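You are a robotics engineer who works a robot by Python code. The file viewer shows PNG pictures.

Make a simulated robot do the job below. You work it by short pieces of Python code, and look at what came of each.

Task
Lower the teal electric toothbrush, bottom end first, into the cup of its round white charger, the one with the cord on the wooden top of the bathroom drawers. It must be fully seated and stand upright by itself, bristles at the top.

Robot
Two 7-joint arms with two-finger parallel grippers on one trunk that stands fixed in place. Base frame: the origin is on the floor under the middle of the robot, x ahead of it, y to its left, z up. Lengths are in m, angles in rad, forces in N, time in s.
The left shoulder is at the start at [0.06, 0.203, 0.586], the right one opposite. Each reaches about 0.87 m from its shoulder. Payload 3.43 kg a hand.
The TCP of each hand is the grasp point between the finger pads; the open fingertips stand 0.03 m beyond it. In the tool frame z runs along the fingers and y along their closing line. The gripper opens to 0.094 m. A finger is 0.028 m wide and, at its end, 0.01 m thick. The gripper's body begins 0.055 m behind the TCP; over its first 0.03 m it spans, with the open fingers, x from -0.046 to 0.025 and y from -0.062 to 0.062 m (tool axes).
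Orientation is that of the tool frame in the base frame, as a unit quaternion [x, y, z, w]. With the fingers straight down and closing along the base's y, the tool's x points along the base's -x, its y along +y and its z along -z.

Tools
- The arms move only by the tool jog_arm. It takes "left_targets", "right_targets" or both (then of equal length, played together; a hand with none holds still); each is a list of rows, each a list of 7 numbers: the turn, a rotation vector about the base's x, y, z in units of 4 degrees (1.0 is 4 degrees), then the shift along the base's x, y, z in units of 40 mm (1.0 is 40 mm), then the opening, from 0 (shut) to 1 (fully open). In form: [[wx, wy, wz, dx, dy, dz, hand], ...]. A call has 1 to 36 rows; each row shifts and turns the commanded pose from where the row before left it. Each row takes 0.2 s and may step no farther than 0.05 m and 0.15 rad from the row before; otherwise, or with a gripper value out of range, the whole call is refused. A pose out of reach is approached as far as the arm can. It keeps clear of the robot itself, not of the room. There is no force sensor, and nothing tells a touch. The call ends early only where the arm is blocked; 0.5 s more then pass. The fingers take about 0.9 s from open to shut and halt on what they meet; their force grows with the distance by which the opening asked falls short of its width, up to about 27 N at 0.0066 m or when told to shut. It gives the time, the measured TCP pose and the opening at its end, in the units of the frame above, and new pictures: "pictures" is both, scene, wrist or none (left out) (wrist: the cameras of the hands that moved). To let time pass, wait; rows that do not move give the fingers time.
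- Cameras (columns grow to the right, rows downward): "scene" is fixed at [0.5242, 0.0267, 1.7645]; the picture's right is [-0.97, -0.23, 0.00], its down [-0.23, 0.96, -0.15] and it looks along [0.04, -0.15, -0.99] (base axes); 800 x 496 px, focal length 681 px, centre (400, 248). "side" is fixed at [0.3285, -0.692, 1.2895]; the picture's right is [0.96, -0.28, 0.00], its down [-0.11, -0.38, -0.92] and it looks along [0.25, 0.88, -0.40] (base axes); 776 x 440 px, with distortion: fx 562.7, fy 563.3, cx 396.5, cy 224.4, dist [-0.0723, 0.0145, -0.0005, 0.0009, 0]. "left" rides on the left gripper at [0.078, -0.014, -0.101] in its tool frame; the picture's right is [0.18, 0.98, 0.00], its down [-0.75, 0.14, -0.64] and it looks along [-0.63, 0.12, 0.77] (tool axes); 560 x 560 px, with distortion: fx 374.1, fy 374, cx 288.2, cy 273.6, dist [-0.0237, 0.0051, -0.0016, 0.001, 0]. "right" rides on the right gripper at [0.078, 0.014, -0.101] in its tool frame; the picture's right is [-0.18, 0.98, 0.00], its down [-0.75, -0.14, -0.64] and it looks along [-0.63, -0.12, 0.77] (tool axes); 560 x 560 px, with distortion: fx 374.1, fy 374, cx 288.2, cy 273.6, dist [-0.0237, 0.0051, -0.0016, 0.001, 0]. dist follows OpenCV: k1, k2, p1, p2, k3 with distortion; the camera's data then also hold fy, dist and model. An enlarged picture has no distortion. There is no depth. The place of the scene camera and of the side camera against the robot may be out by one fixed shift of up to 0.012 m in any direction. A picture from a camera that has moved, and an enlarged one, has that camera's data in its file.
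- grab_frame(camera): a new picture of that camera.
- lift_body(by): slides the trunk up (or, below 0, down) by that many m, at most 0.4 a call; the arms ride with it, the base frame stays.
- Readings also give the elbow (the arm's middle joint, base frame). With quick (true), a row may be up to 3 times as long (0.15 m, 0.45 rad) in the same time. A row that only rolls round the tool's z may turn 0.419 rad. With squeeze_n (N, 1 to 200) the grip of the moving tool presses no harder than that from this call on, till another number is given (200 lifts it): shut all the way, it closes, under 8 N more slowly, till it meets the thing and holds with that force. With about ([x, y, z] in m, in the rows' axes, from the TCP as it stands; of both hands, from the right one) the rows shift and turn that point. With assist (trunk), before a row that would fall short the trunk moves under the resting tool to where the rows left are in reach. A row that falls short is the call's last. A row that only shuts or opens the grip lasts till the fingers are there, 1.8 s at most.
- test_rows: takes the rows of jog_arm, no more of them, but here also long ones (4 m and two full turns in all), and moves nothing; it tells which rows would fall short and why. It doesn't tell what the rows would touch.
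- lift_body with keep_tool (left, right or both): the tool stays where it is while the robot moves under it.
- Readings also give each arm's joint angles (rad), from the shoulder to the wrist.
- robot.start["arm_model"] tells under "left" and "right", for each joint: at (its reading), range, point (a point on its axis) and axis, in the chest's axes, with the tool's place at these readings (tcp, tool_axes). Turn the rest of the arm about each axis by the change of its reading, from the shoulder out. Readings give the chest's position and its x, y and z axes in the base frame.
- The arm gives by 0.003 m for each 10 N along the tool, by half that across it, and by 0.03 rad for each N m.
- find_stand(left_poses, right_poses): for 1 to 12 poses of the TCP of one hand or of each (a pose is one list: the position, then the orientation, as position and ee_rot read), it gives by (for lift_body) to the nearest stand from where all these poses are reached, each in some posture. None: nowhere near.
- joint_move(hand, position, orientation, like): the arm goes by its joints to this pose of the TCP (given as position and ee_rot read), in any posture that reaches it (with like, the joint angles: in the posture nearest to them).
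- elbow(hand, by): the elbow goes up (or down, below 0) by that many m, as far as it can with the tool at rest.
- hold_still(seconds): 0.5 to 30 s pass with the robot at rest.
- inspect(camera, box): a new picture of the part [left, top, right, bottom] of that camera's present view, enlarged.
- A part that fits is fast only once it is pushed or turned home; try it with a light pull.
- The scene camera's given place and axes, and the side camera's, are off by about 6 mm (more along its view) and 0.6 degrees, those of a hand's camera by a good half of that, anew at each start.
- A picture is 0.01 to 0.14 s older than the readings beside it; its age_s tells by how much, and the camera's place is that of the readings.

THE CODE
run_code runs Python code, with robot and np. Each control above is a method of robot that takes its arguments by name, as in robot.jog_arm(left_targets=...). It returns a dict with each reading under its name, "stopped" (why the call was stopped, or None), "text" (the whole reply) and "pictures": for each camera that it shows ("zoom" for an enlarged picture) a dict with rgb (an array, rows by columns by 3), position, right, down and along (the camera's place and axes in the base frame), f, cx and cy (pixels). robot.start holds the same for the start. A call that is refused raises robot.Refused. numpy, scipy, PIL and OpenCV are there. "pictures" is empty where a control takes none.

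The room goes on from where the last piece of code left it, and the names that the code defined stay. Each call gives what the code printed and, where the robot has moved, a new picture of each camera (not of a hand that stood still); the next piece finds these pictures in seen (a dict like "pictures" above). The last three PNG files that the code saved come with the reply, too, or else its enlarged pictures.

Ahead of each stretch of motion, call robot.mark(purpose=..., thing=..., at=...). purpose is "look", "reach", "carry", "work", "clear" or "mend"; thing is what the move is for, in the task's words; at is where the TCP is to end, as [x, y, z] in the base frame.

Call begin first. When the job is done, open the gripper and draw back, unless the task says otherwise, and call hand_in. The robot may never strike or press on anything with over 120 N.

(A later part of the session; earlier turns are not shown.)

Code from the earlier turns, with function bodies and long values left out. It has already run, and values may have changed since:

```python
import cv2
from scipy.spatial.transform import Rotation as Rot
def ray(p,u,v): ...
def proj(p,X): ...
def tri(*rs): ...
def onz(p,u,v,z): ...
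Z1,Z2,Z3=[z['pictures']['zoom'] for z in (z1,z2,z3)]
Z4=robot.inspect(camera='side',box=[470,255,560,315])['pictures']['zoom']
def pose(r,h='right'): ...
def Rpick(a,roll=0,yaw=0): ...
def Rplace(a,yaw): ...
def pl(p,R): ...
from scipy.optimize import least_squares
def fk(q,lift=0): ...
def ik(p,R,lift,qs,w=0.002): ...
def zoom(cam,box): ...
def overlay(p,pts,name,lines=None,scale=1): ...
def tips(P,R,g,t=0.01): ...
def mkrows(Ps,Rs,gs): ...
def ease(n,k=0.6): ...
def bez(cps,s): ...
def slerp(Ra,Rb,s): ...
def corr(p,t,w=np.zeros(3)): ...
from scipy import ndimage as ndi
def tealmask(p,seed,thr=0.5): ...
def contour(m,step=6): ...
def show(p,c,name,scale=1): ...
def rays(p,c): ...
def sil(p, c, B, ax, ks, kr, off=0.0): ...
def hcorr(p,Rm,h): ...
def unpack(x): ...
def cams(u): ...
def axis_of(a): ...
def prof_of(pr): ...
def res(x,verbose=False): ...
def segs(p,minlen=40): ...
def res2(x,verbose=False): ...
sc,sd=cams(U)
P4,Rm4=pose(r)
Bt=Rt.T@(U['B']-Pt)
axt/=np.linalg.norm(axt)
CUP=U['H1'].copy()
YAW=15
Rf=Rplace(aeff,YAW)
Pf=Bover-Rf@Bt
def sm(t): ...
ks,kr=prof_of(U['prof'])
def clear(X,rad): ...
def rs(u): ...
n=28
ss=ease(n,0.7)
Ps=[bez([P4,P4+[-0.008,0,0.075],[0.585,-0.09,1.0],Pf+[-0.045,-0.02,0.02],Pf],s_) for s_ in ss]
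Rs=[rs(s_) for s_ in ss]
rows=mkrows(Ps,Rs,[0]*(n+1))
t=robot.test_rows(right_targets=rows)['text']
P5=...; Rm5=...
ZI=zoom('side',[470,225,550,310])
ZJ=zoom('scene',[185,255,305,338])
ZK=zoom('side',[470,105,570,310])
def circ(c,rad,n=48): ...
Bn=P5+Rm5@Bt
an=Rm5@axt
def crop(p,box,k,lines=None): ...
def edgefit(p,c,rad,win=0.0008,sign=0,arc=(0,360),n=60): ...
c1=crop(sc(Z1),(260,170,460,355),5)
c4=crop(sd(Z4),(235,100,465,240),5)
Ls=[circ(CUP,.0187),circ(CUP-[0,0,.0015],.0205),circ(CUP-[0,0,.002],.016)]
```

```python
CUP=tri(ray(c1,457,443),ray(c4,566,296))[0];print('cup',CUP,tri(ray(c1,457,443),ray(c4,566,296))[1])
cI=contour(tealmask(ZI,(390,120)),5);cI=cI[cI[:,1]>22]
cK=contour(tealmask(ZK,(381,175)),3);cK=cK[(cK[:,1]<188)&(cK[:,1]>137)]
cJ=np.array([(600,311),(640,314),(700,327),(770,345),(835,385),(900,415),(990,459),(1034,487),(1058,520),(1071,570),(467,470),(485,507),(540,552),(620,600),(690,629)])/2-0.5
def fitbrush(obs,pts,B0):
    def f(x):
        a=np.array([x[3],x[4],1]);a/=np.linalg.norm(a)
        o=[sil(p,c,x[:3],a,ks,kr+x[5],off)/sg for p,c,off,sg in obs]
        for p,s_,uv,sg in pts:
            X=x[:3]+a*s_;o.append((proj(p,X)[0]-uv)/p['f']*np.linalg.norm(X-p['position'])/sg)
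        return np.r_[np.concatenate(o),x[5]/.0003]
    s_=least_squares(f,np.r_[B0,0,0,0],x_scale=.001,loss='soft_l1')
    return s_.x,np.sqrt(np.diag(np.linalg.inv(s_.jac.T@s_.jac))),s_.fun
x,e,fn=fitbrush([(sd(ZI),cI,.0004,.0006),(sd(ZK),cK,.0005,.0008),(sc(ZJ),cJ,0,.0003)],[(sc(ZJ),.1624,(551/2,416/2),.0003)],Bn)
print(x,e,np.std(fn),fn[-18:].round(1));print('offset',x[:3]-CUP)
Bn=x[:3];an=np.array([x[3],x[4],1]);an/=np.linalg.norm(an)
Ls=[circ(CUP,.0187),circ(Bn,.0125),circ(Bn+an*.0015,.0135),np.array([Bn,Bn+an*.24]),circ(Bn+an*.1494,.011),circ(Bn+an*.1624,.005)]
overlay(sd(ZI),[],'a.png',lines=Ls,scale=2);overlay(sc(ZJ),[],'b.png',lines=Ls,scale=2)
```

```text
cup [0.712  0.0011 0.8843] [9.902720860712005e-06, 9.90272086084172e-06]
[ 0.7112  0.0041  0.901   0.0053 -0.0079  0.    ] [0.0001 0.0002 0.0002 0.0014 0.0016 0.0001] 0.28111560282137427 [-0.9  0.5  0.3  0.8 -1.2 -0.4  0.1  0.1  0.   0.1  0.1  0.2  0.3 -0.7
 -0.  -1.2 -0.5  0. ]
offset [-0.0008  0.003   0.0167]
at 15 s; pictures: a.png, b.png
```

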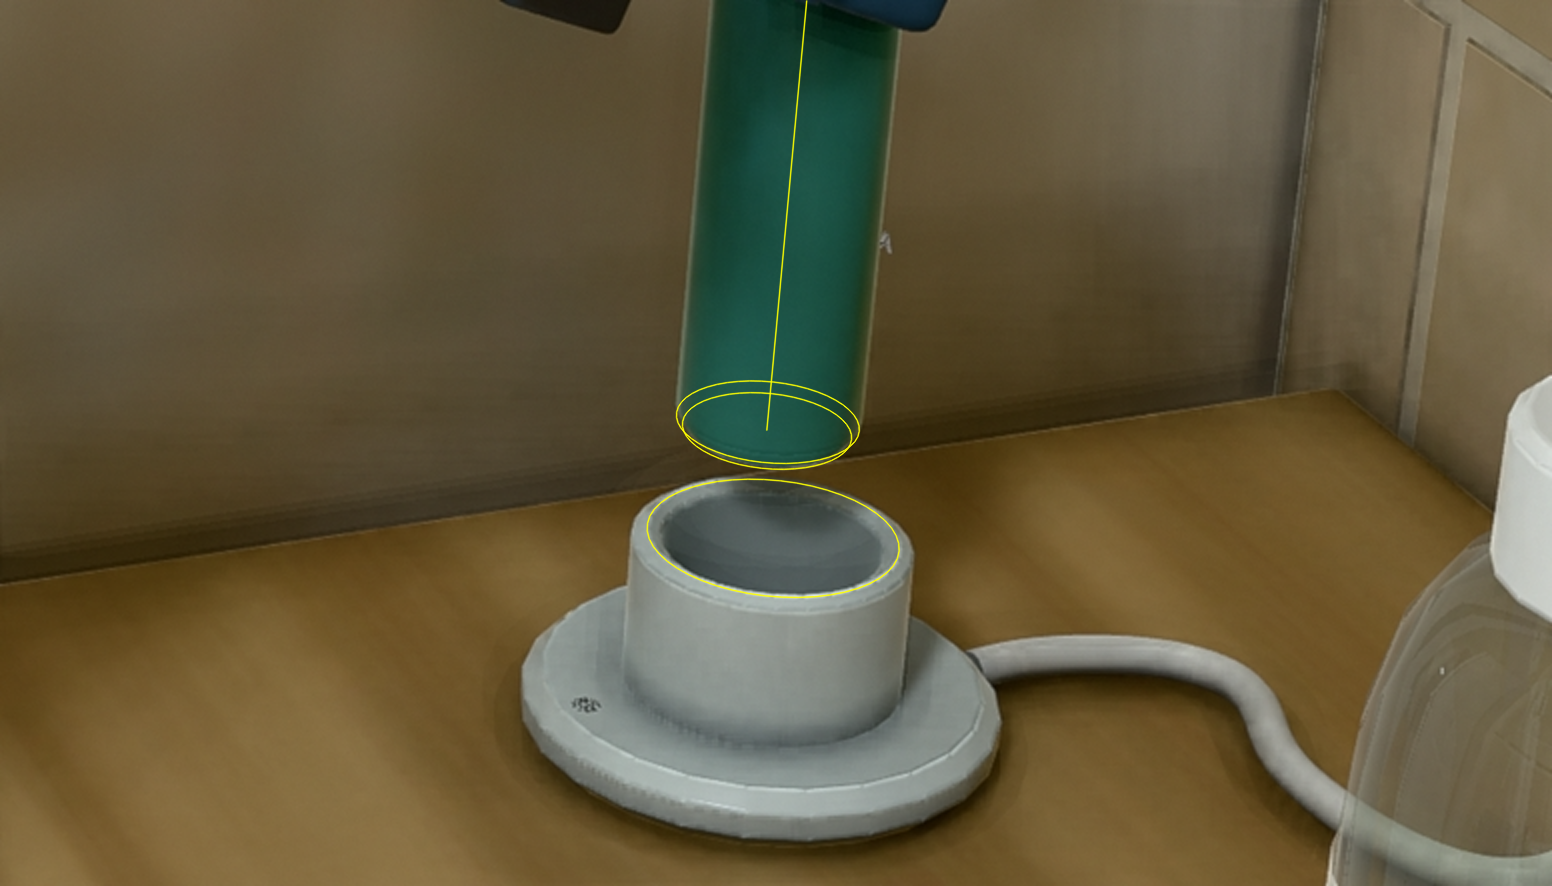

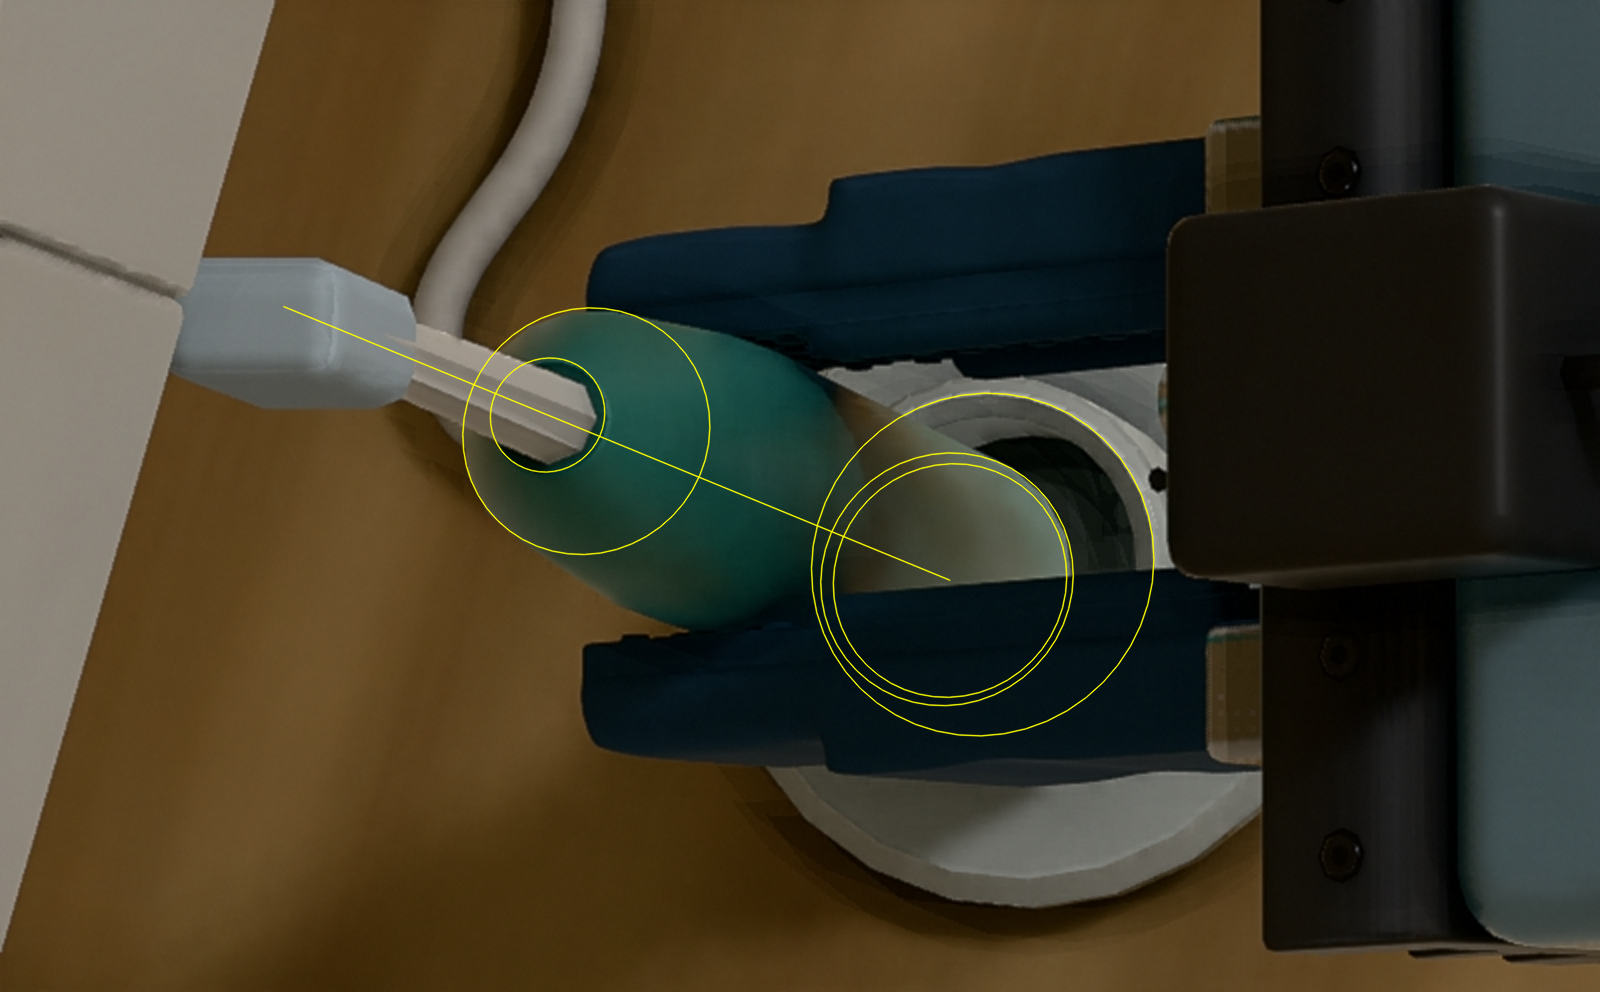

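```python
Bt5=Rm5.T@(Bn-P5);at5=Rm5.T@an
w=np.cross(an,[0,0,1]);Rn=Rot.from_rotvec(w).as_matrix()@Rm5
Bgoal=np.array([CUP[0],CUP[1],0.869])
fl=[0,0.45,0.85,1,1,1,1,1,1];fz_=[0,0.05,0.15,0.29,0.46,0.64,0.8,0.92,1]
Rs=[slerp(Rm5,Rn,a) for a in fl]
Ps=[np.r_[Bn[:2]+(Bgoal[:2]-Bn[:2])*a,Bn[2]+(Bgoal[2]-Bn[2])*b]-R@Bt5 for a,b,R in zip(fl,fz_,Rs)]
rows=mkrows(Ps,Rs,[0]*9)
robot.mark(purpose='carry',thing='teal electric toothbrush',at=Ps[-1].tolist())
r=robot.jog_arm(right_targets=rows);print(r['text'])
P6,Rm6=pose(r);print(P6-Ps[-1],np.degrees(Rot.from_matrix(Rm6@Rn.T).as_rotvec()))
ZL=zoom('side',[470,225,550,310]);ZM=zoom('scene',[185,255,305,338]);ZN=zoom('side',[470,105,570,310])
Ls=[circ(CUP,.0187),circ(Bgoal+[0,0,.015],.0135),np.array([Bgoal,Bgoal+[0,0,.24]]),circ(Bgoal+[0,0,.1494],.011),circ(Bgoal+[0,0,.1624],.005)]
overlay(sd(ZL),[],'a.png',lines=Ls,scale=2);overlay(sc(ZM),[],'b.png',lines=Ls,scale=2);overlay(sd(ZN),[],'c.png',lines=Ls,scale=2)
```

```text
clock: 17.0
left_position: [0.4239, 0.203, 0.9637]
left_ee_rot: [0.0, 1.0, 0.0, 0.0]
left_finger_gap: 0.0941
left_joint angles: [-0.412, 0.192, 0.017, 1.114, -0.349, 1.963, 0.314]
left_elbow: [0.1503, 0.2749, 1.0155]
right_position: [0.6937, -0.0048, 0.9673]
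right_ee_rot: [-0.112, 0.839, 0.07, 0.527]
right_finger_gap: 0.0264
right_joint angles: [-0.419, 0.541, 0.197, 1.101, -0.871, 0.658, 0.531]
right_elbow: [0.2482, -0.2091, 0.9834]
right joints allow a turn about the tool's z of: [3.491, -3.665]
trunk travel left (down, up): [-0.248, 0.002]
chest position: [0.0018, -0.0006, 0.6922]
chest axes: [[1.0, 0.0, -0.0025], [0.0, 1.0, -0.0005], [0.0025, 0.0005, 1.0]]
[-0.0026  0.      0.0003] [-0.0519  0.2361 -0.0504]
at 17 s; pictures: scene, right, side, a.png, b.png, c.png
```

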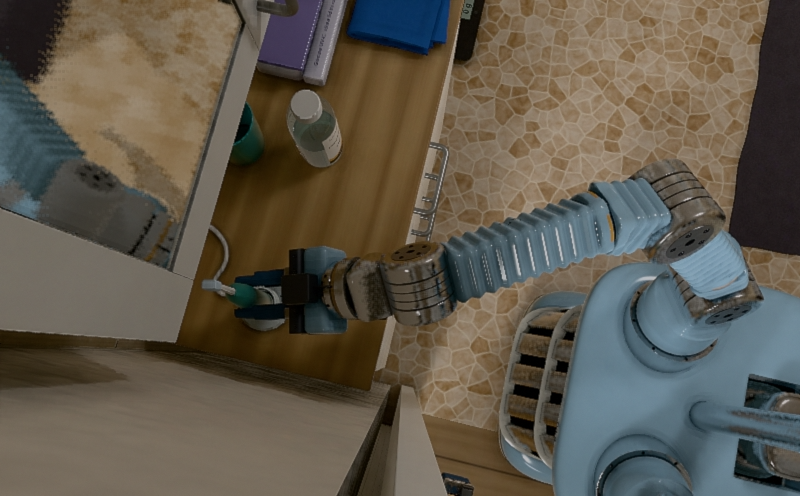

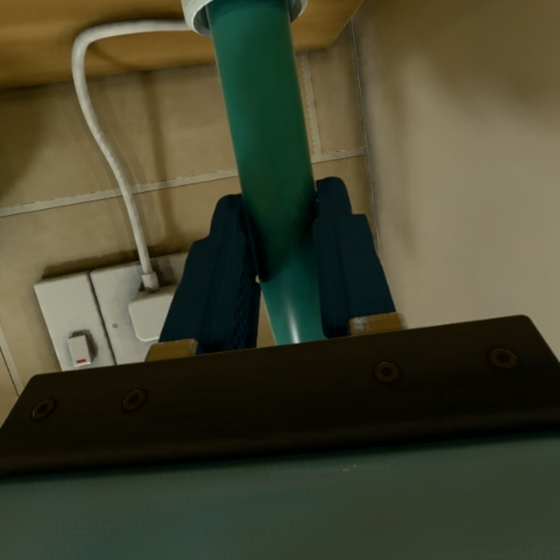

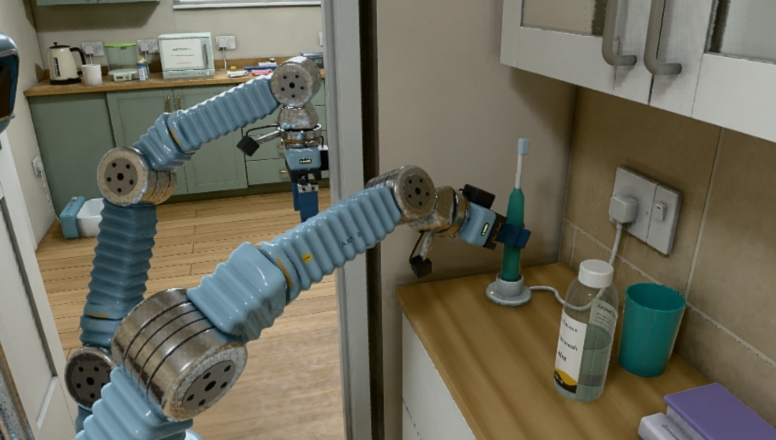

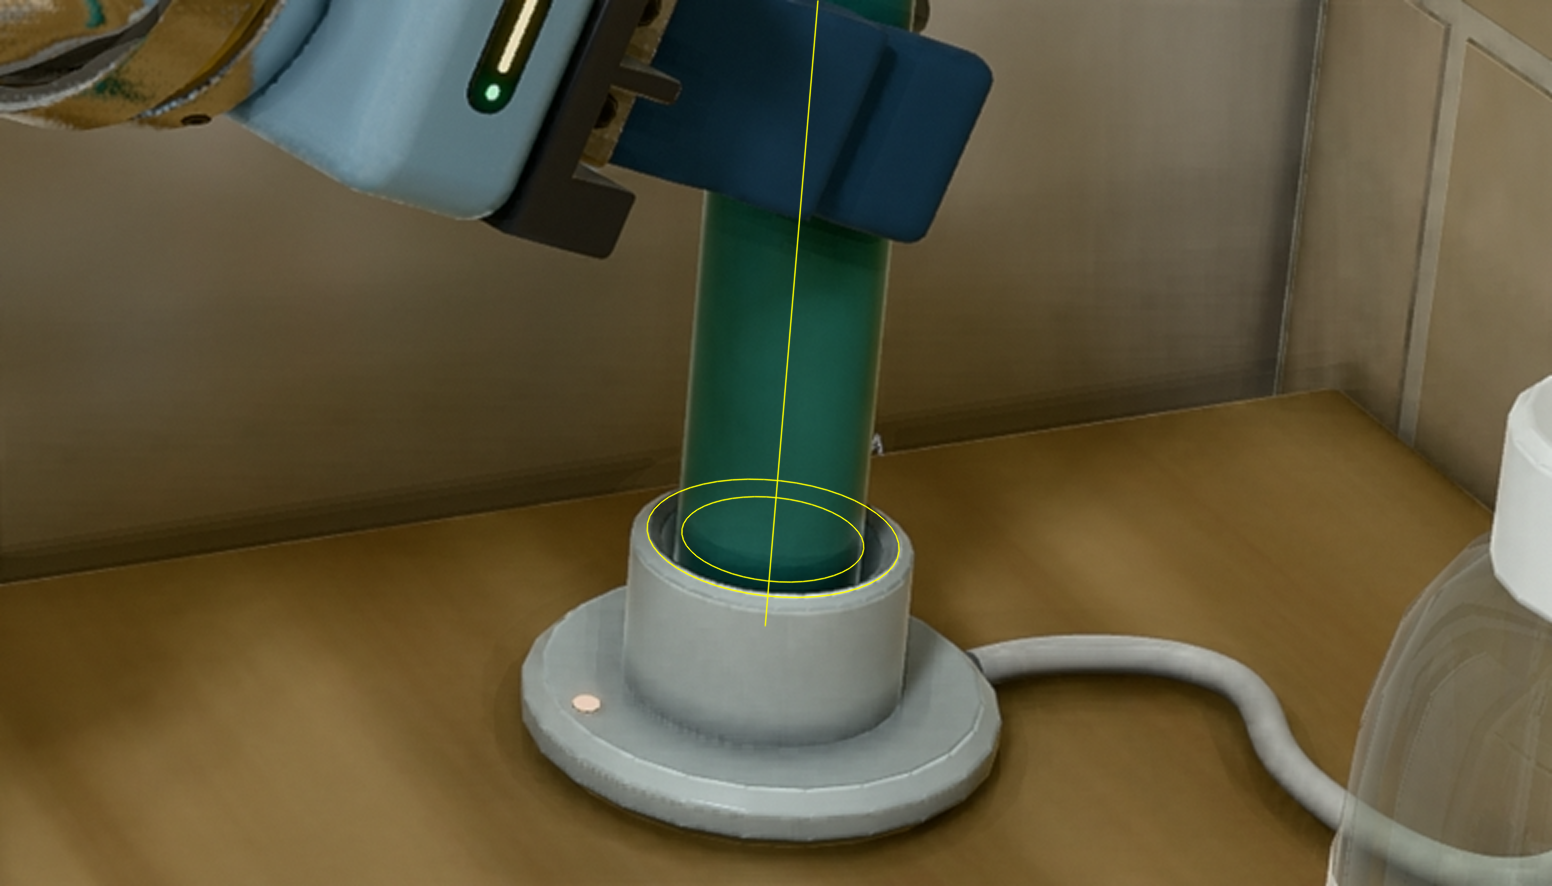

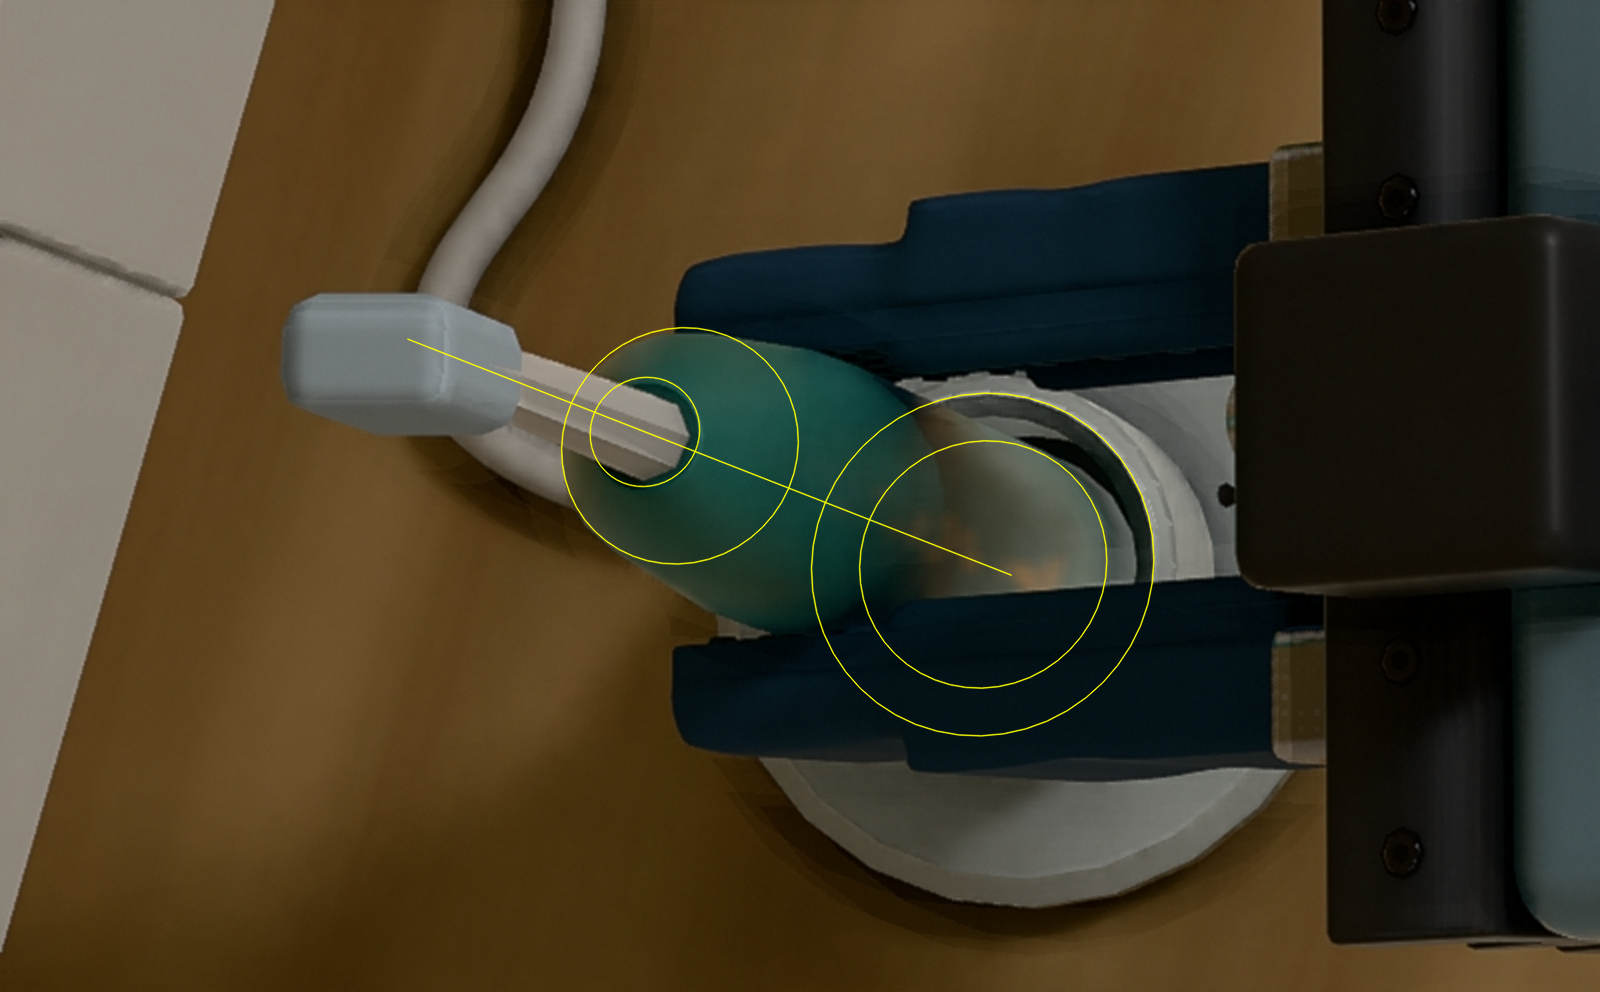

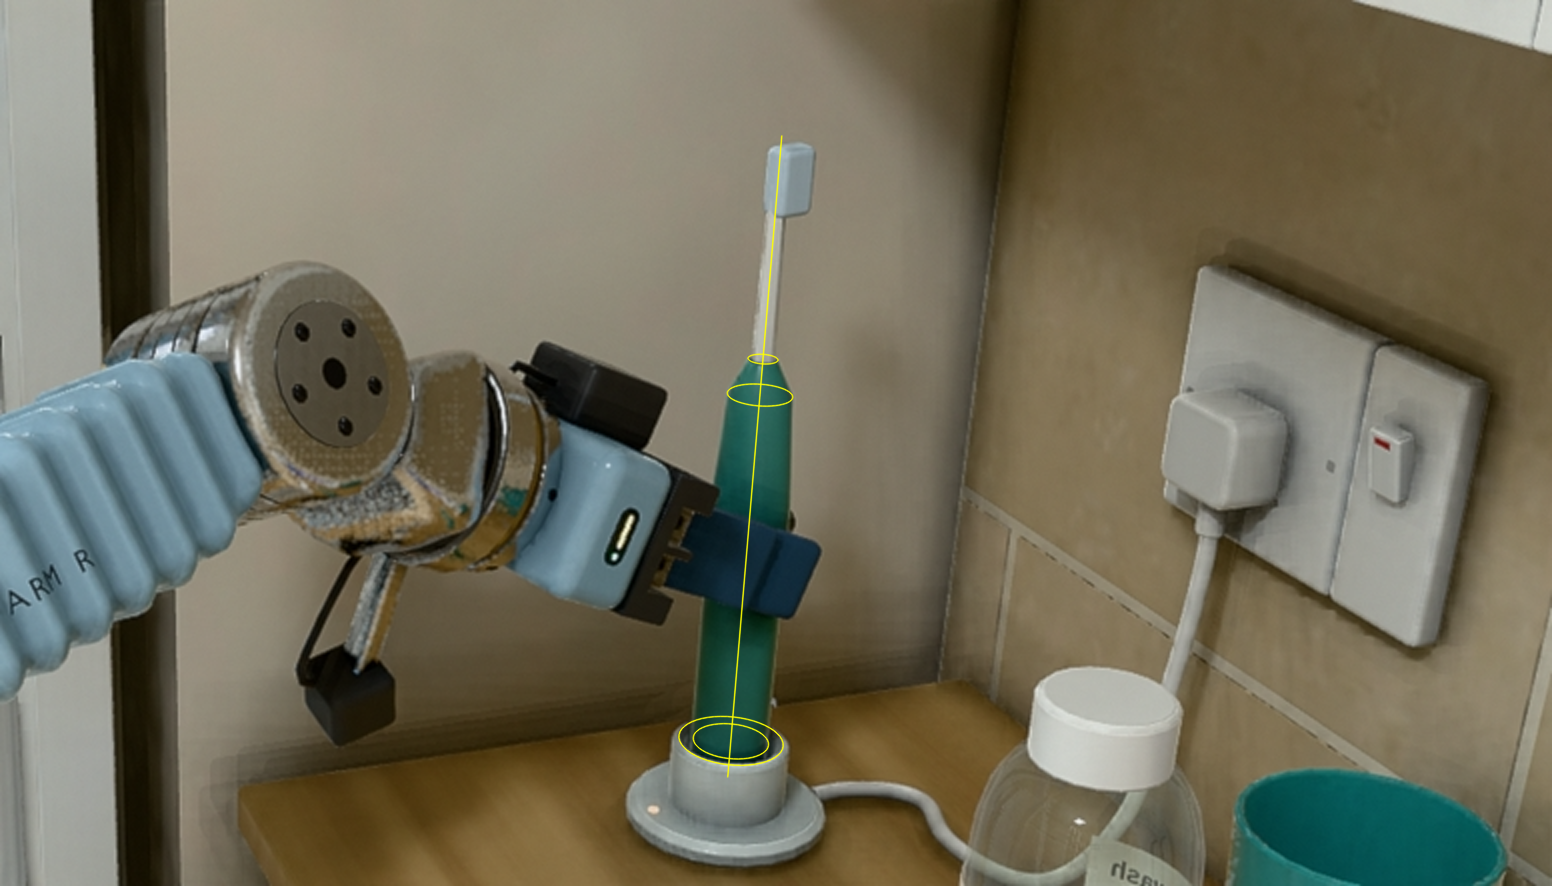

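```python
fp=[(247,480),(262,390),(310,295),(400,222),(500,186),(262,600),(305,680)]
def fz(x): return [np.hypot(*(onz(c1,u,v,x[0])-CUP)[:2])-0.0163 for u,v in fp]
s3=least_squares(fz,[0.86]);print('floor',s3.x,s3.fun)
zf=float(np.clip(s3.x[0],0.858,0.863))
dz=zf-0.0004-0.8692
rows=[[0,0,0,0.0003*f/0.04,0,dz*f/0.04,0] for f in (0.35,0.3,0.22,0.13)]
robot.mark(purpose='carry',thing='teal electric toothbrush',at=(P6+[0,0,dz]).tolist())
r=robot.jog_arm(right_targets=rows);print(r['text'])
P7,Rm7=pose(r);print(dz,P7-P6,np.degrees(Rot.from_matrix(Rm7@Rm6.T).as_rotvec()))
ZO=zoom('side',[470,225,550,310]);ZP=zoom('side',[485,135,555,215])
Bg=np.array([CUP[0],CUP[1],zf])
Ls=[circ(CUP,.0187),np.array([Bg,Bg+[0,0,.24]]),circ(Bg+[0,0,.1494],.011),circ(Bg+[0,0,.1624],.005)]
overlay(sd(ZO),[],'a.png',lines=Ls,scale=2);overlay(sd(ZP),[],'b.png',lines=Ls,scale=2)
def headtop(p):
    im=p['rgb'].astype(float);m=(im[...,2]>im[...,0]+8)&(im[...,2]>110)
    uv=proj(sd(p),[CUP[0]+.004,CUP[1],1.09])[0]
    lab,n_=ndi.label(m);cs=ndi.center_of_mass(m,lab,range(1,n_+1));sz=ndi.sum(m,lab,range(1,n_+1))
    i=min((k for k in range(n_) if sz[k]>150),key=lambda k:np.hypot(cs[k][1]-uv[0],cs[k][0]-uv[1]))
    o,d=ray(sd(p),cs[i][1]+.5,cs[i][0]+.5);return o+d*(CUP[1]-o[1])/d[1]
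ZQ=zoom('side',[470,105,570,310])
print(headtop(ZK),headtop(ZN),headtop(ZQ))
```

```text
floor [0.8613] [-0.0001 -0.0001  0.0001 -0.0001 -0.0002  0.0002  0.0004]
clock: 17.9
left_position: [0.4237, 0.203, 0.9639]
left_ee_rot: [0.0, 1.0, 0.0, 0.0]
left_finger_gap: 0.0941
left_joint angles: [-0.412, 0.192, 0.017, 1.114, -0.347, 1.963, 0.314]
left_elbow: [0.1503, 0.2749, 1.0155]
right_position: [0.6936, -0.0039, 0.9625]
right_ee_rot: [-0.112, 0.839, 0.07, 0.528]
right_finger_gap: 0.0264
right_joint angles: [-0.419, 0.536, 0.185, 1.129, -0.883, 0.632, 0.552]
right_elbow: [0.245, -0.2131, 0.9857]
right joints allow a turn about the tool's z of: [3.491, -3.665]
trunk travel left (down, up): [-0.248, 0.002]
chest position: [0.0015, -0.0006, 0.6923]
chest axes: [[1.0, 0.0, -0.0022], [0.0, 1.0, -0.0005], [0.0022, 0.0005, 1.0]]
-0.008256322641909564 [-0.0001  0.0009 -0.0048] [ 0.0128 -0.0962 -0.008 ]
[0.7153 0.0011 1.1264] [0.7162 0.0011 1.0939] [0.7149 0.0011 1.0886]
at 18 s; pictures: scene, right, side, a.png, b.png
```

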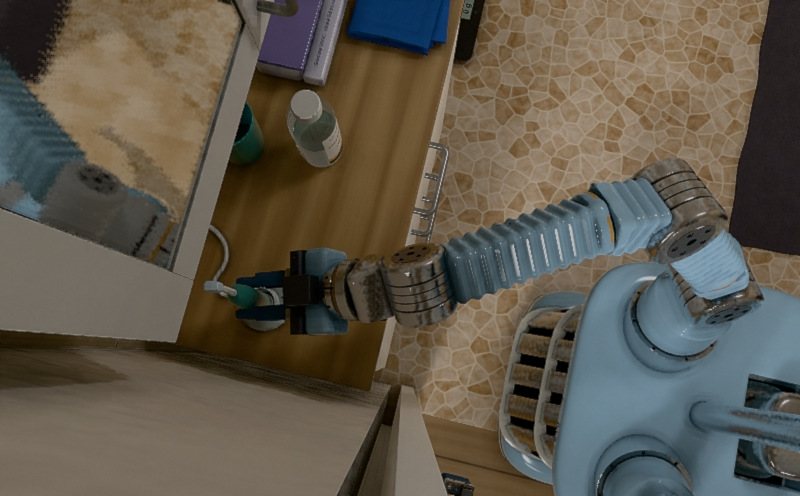

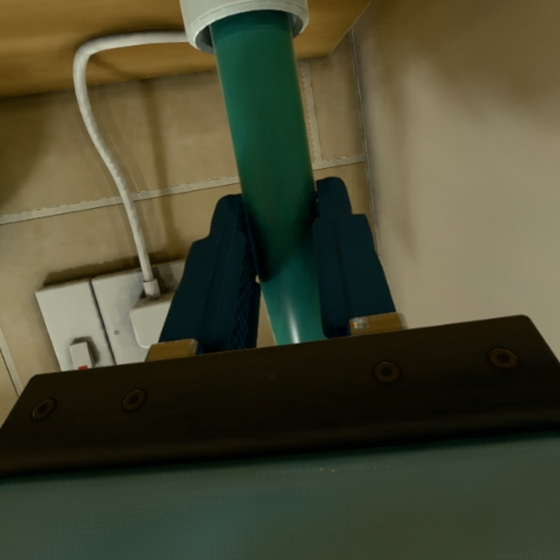

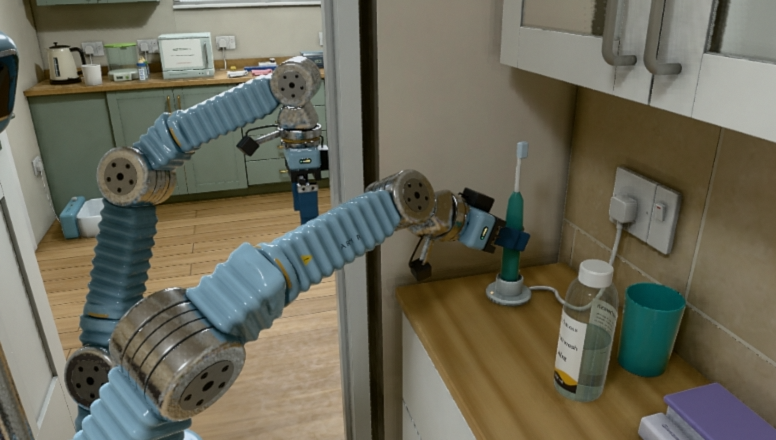

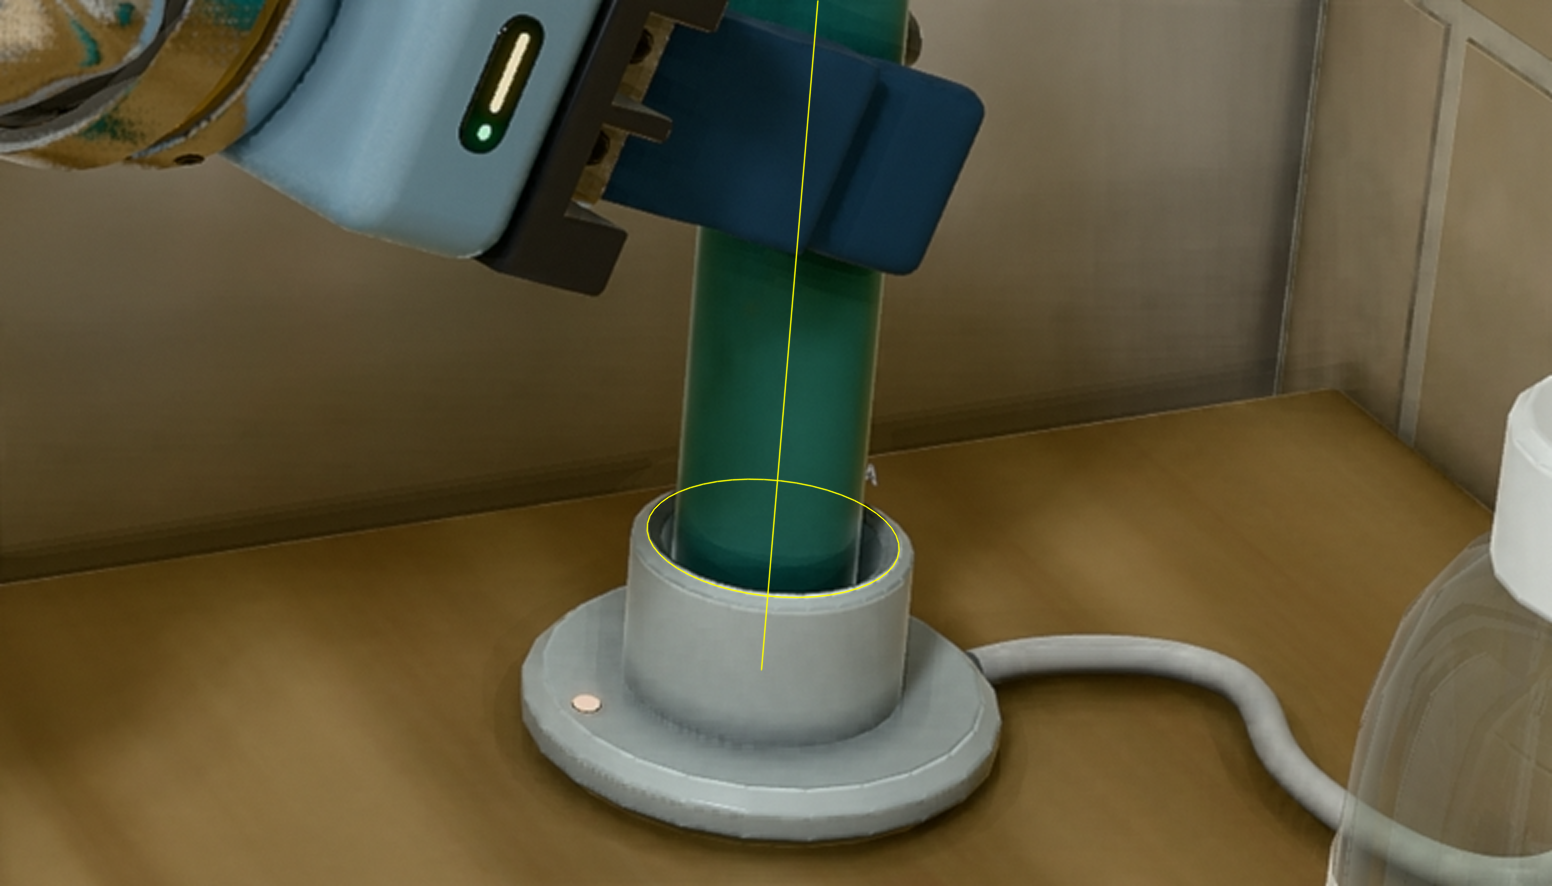

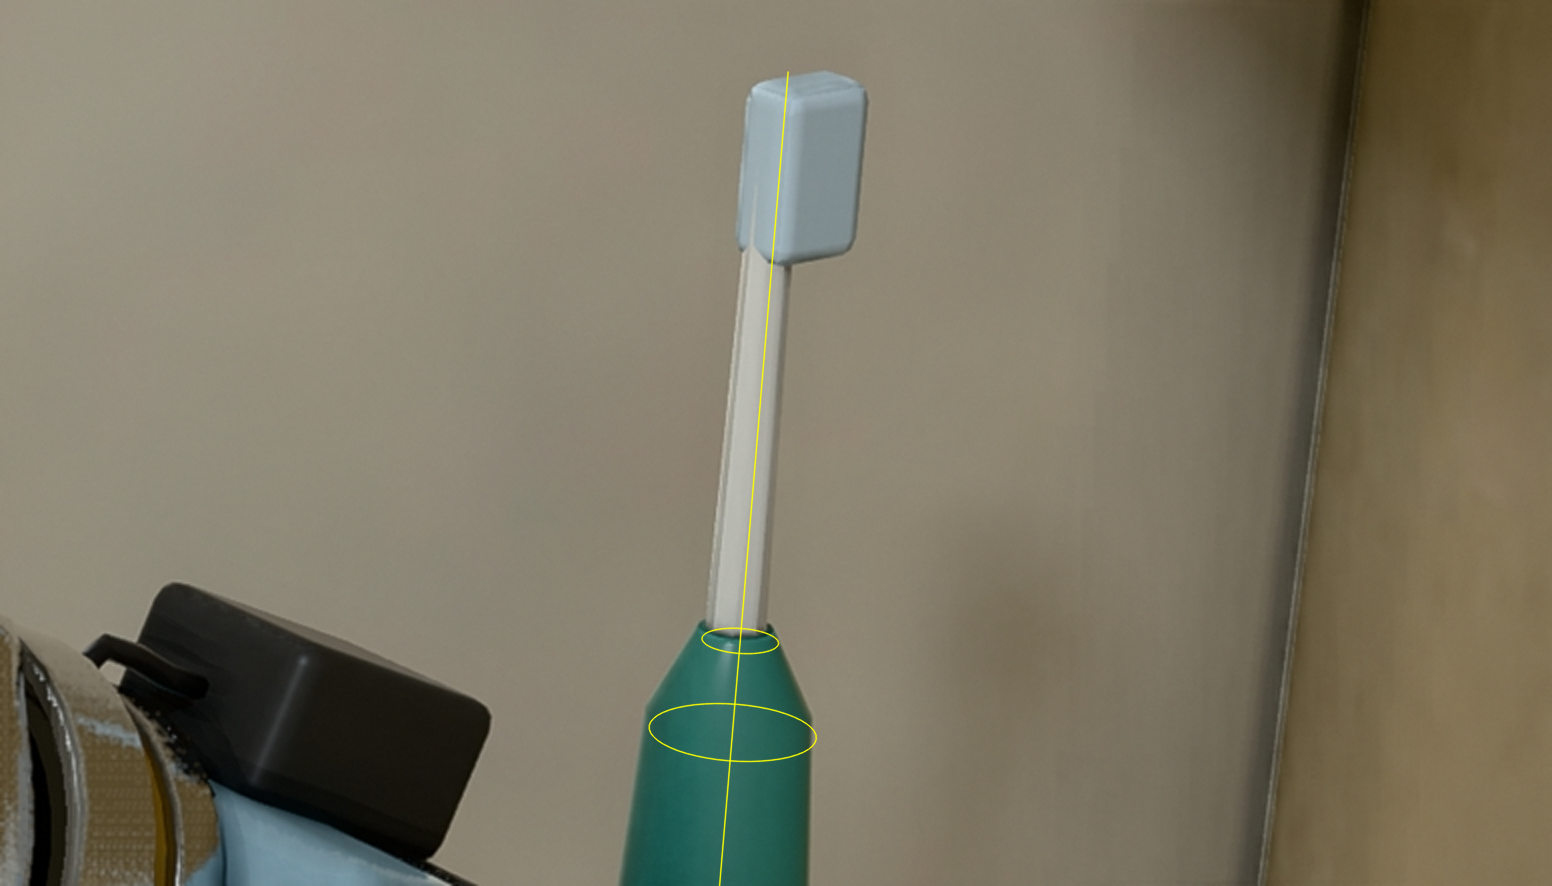

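```python
back=-np.array([np.cos(np.radians(YAW)),np.sin(np.radians(YAW)),0])
Pe=P7+back*0.14+[0,-0.02,0.035]
ss=ease(9,0.8)
Ps=[bez([P7,P7+back*0.075+[0,0,0.012],Pe],s_) for s_ in ss]
rows=[[0,0,0,0,0,0,0.62]]+mkrows(Ps,[Rm7]*10,[0.62+0.38*min(1,s_*1.5) for s_ in ss])
t=robot.test_rows(right_targets=rows)['text'];print(t)
if 'every row' in t:
    robot.mark(purpose='clear',thing='teal electric toothbrush',at=Pe.tolist())
    r=robot.jog_arm(right_targets=rows);print(r['text'])
    ZR=zoom('side',[470,225,550,310]);ZS=zoom('scene',[185,255,305,338]);ZT=zoom('side',[470,105,570,310])
    print(headtop(ZT))
    Bg=np.array([CUP[0],CUP[1],0.863])
    Ls=[circ(CUP,.0187),np.array([Bg,Bg+[0,0,.24]]),circ(Bg+[0,0,.1624],.005)]
    overlay(sd(ZR),[],'a.png',lines=Ls,scale=2);overlay(sc(ZS),[],'b.png',lines=Ls,scale=2);overlay(sd(ZT),[],'c.png',lines=Ls,scale=2)
```

```text
every row is in reach
clock: 20.8
left_position: [0.4239, 0.2027, 0.9638]
left_ee_rot: [0.0, 1.0, 0.0, 0.0]
left_finger_gap: 0.0941
left_joint angles: [-0.412, 0.194, 0.016, 1.112, -0.347, 1.965, 0.314]
left_elbow: [0.1503, 0.2749, 1.0155]
right_position: [0.558, -0.0612, 0.9919]
right_ee_rot: [-0.114, 0.84, 0.069, 0.526]
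right_finger_gap: 0.0939
right_joint angles: [-0.454, 0.094, 0.168, 1.604, -0.867, 0.635, 0.634]
right_elbow: [0.1184, -0.2872, 1.0239]
right joints allow a turn about the tool's z of: [2.269, -3.665]
trunk travel left (down, up): [-0.248, 0.002]
chest position: [0.0013, -0.0008, 0.6922]
chest axes: [[1.0, 0.0, -0.0019], [0.0, 1.0, -0.0002], [0.0019, 0.0002, 1.0]]
[0.7143 0.0011 1.0883]
at 21 s; pictures: scene, right, side, a.png, b.png, c.png
```

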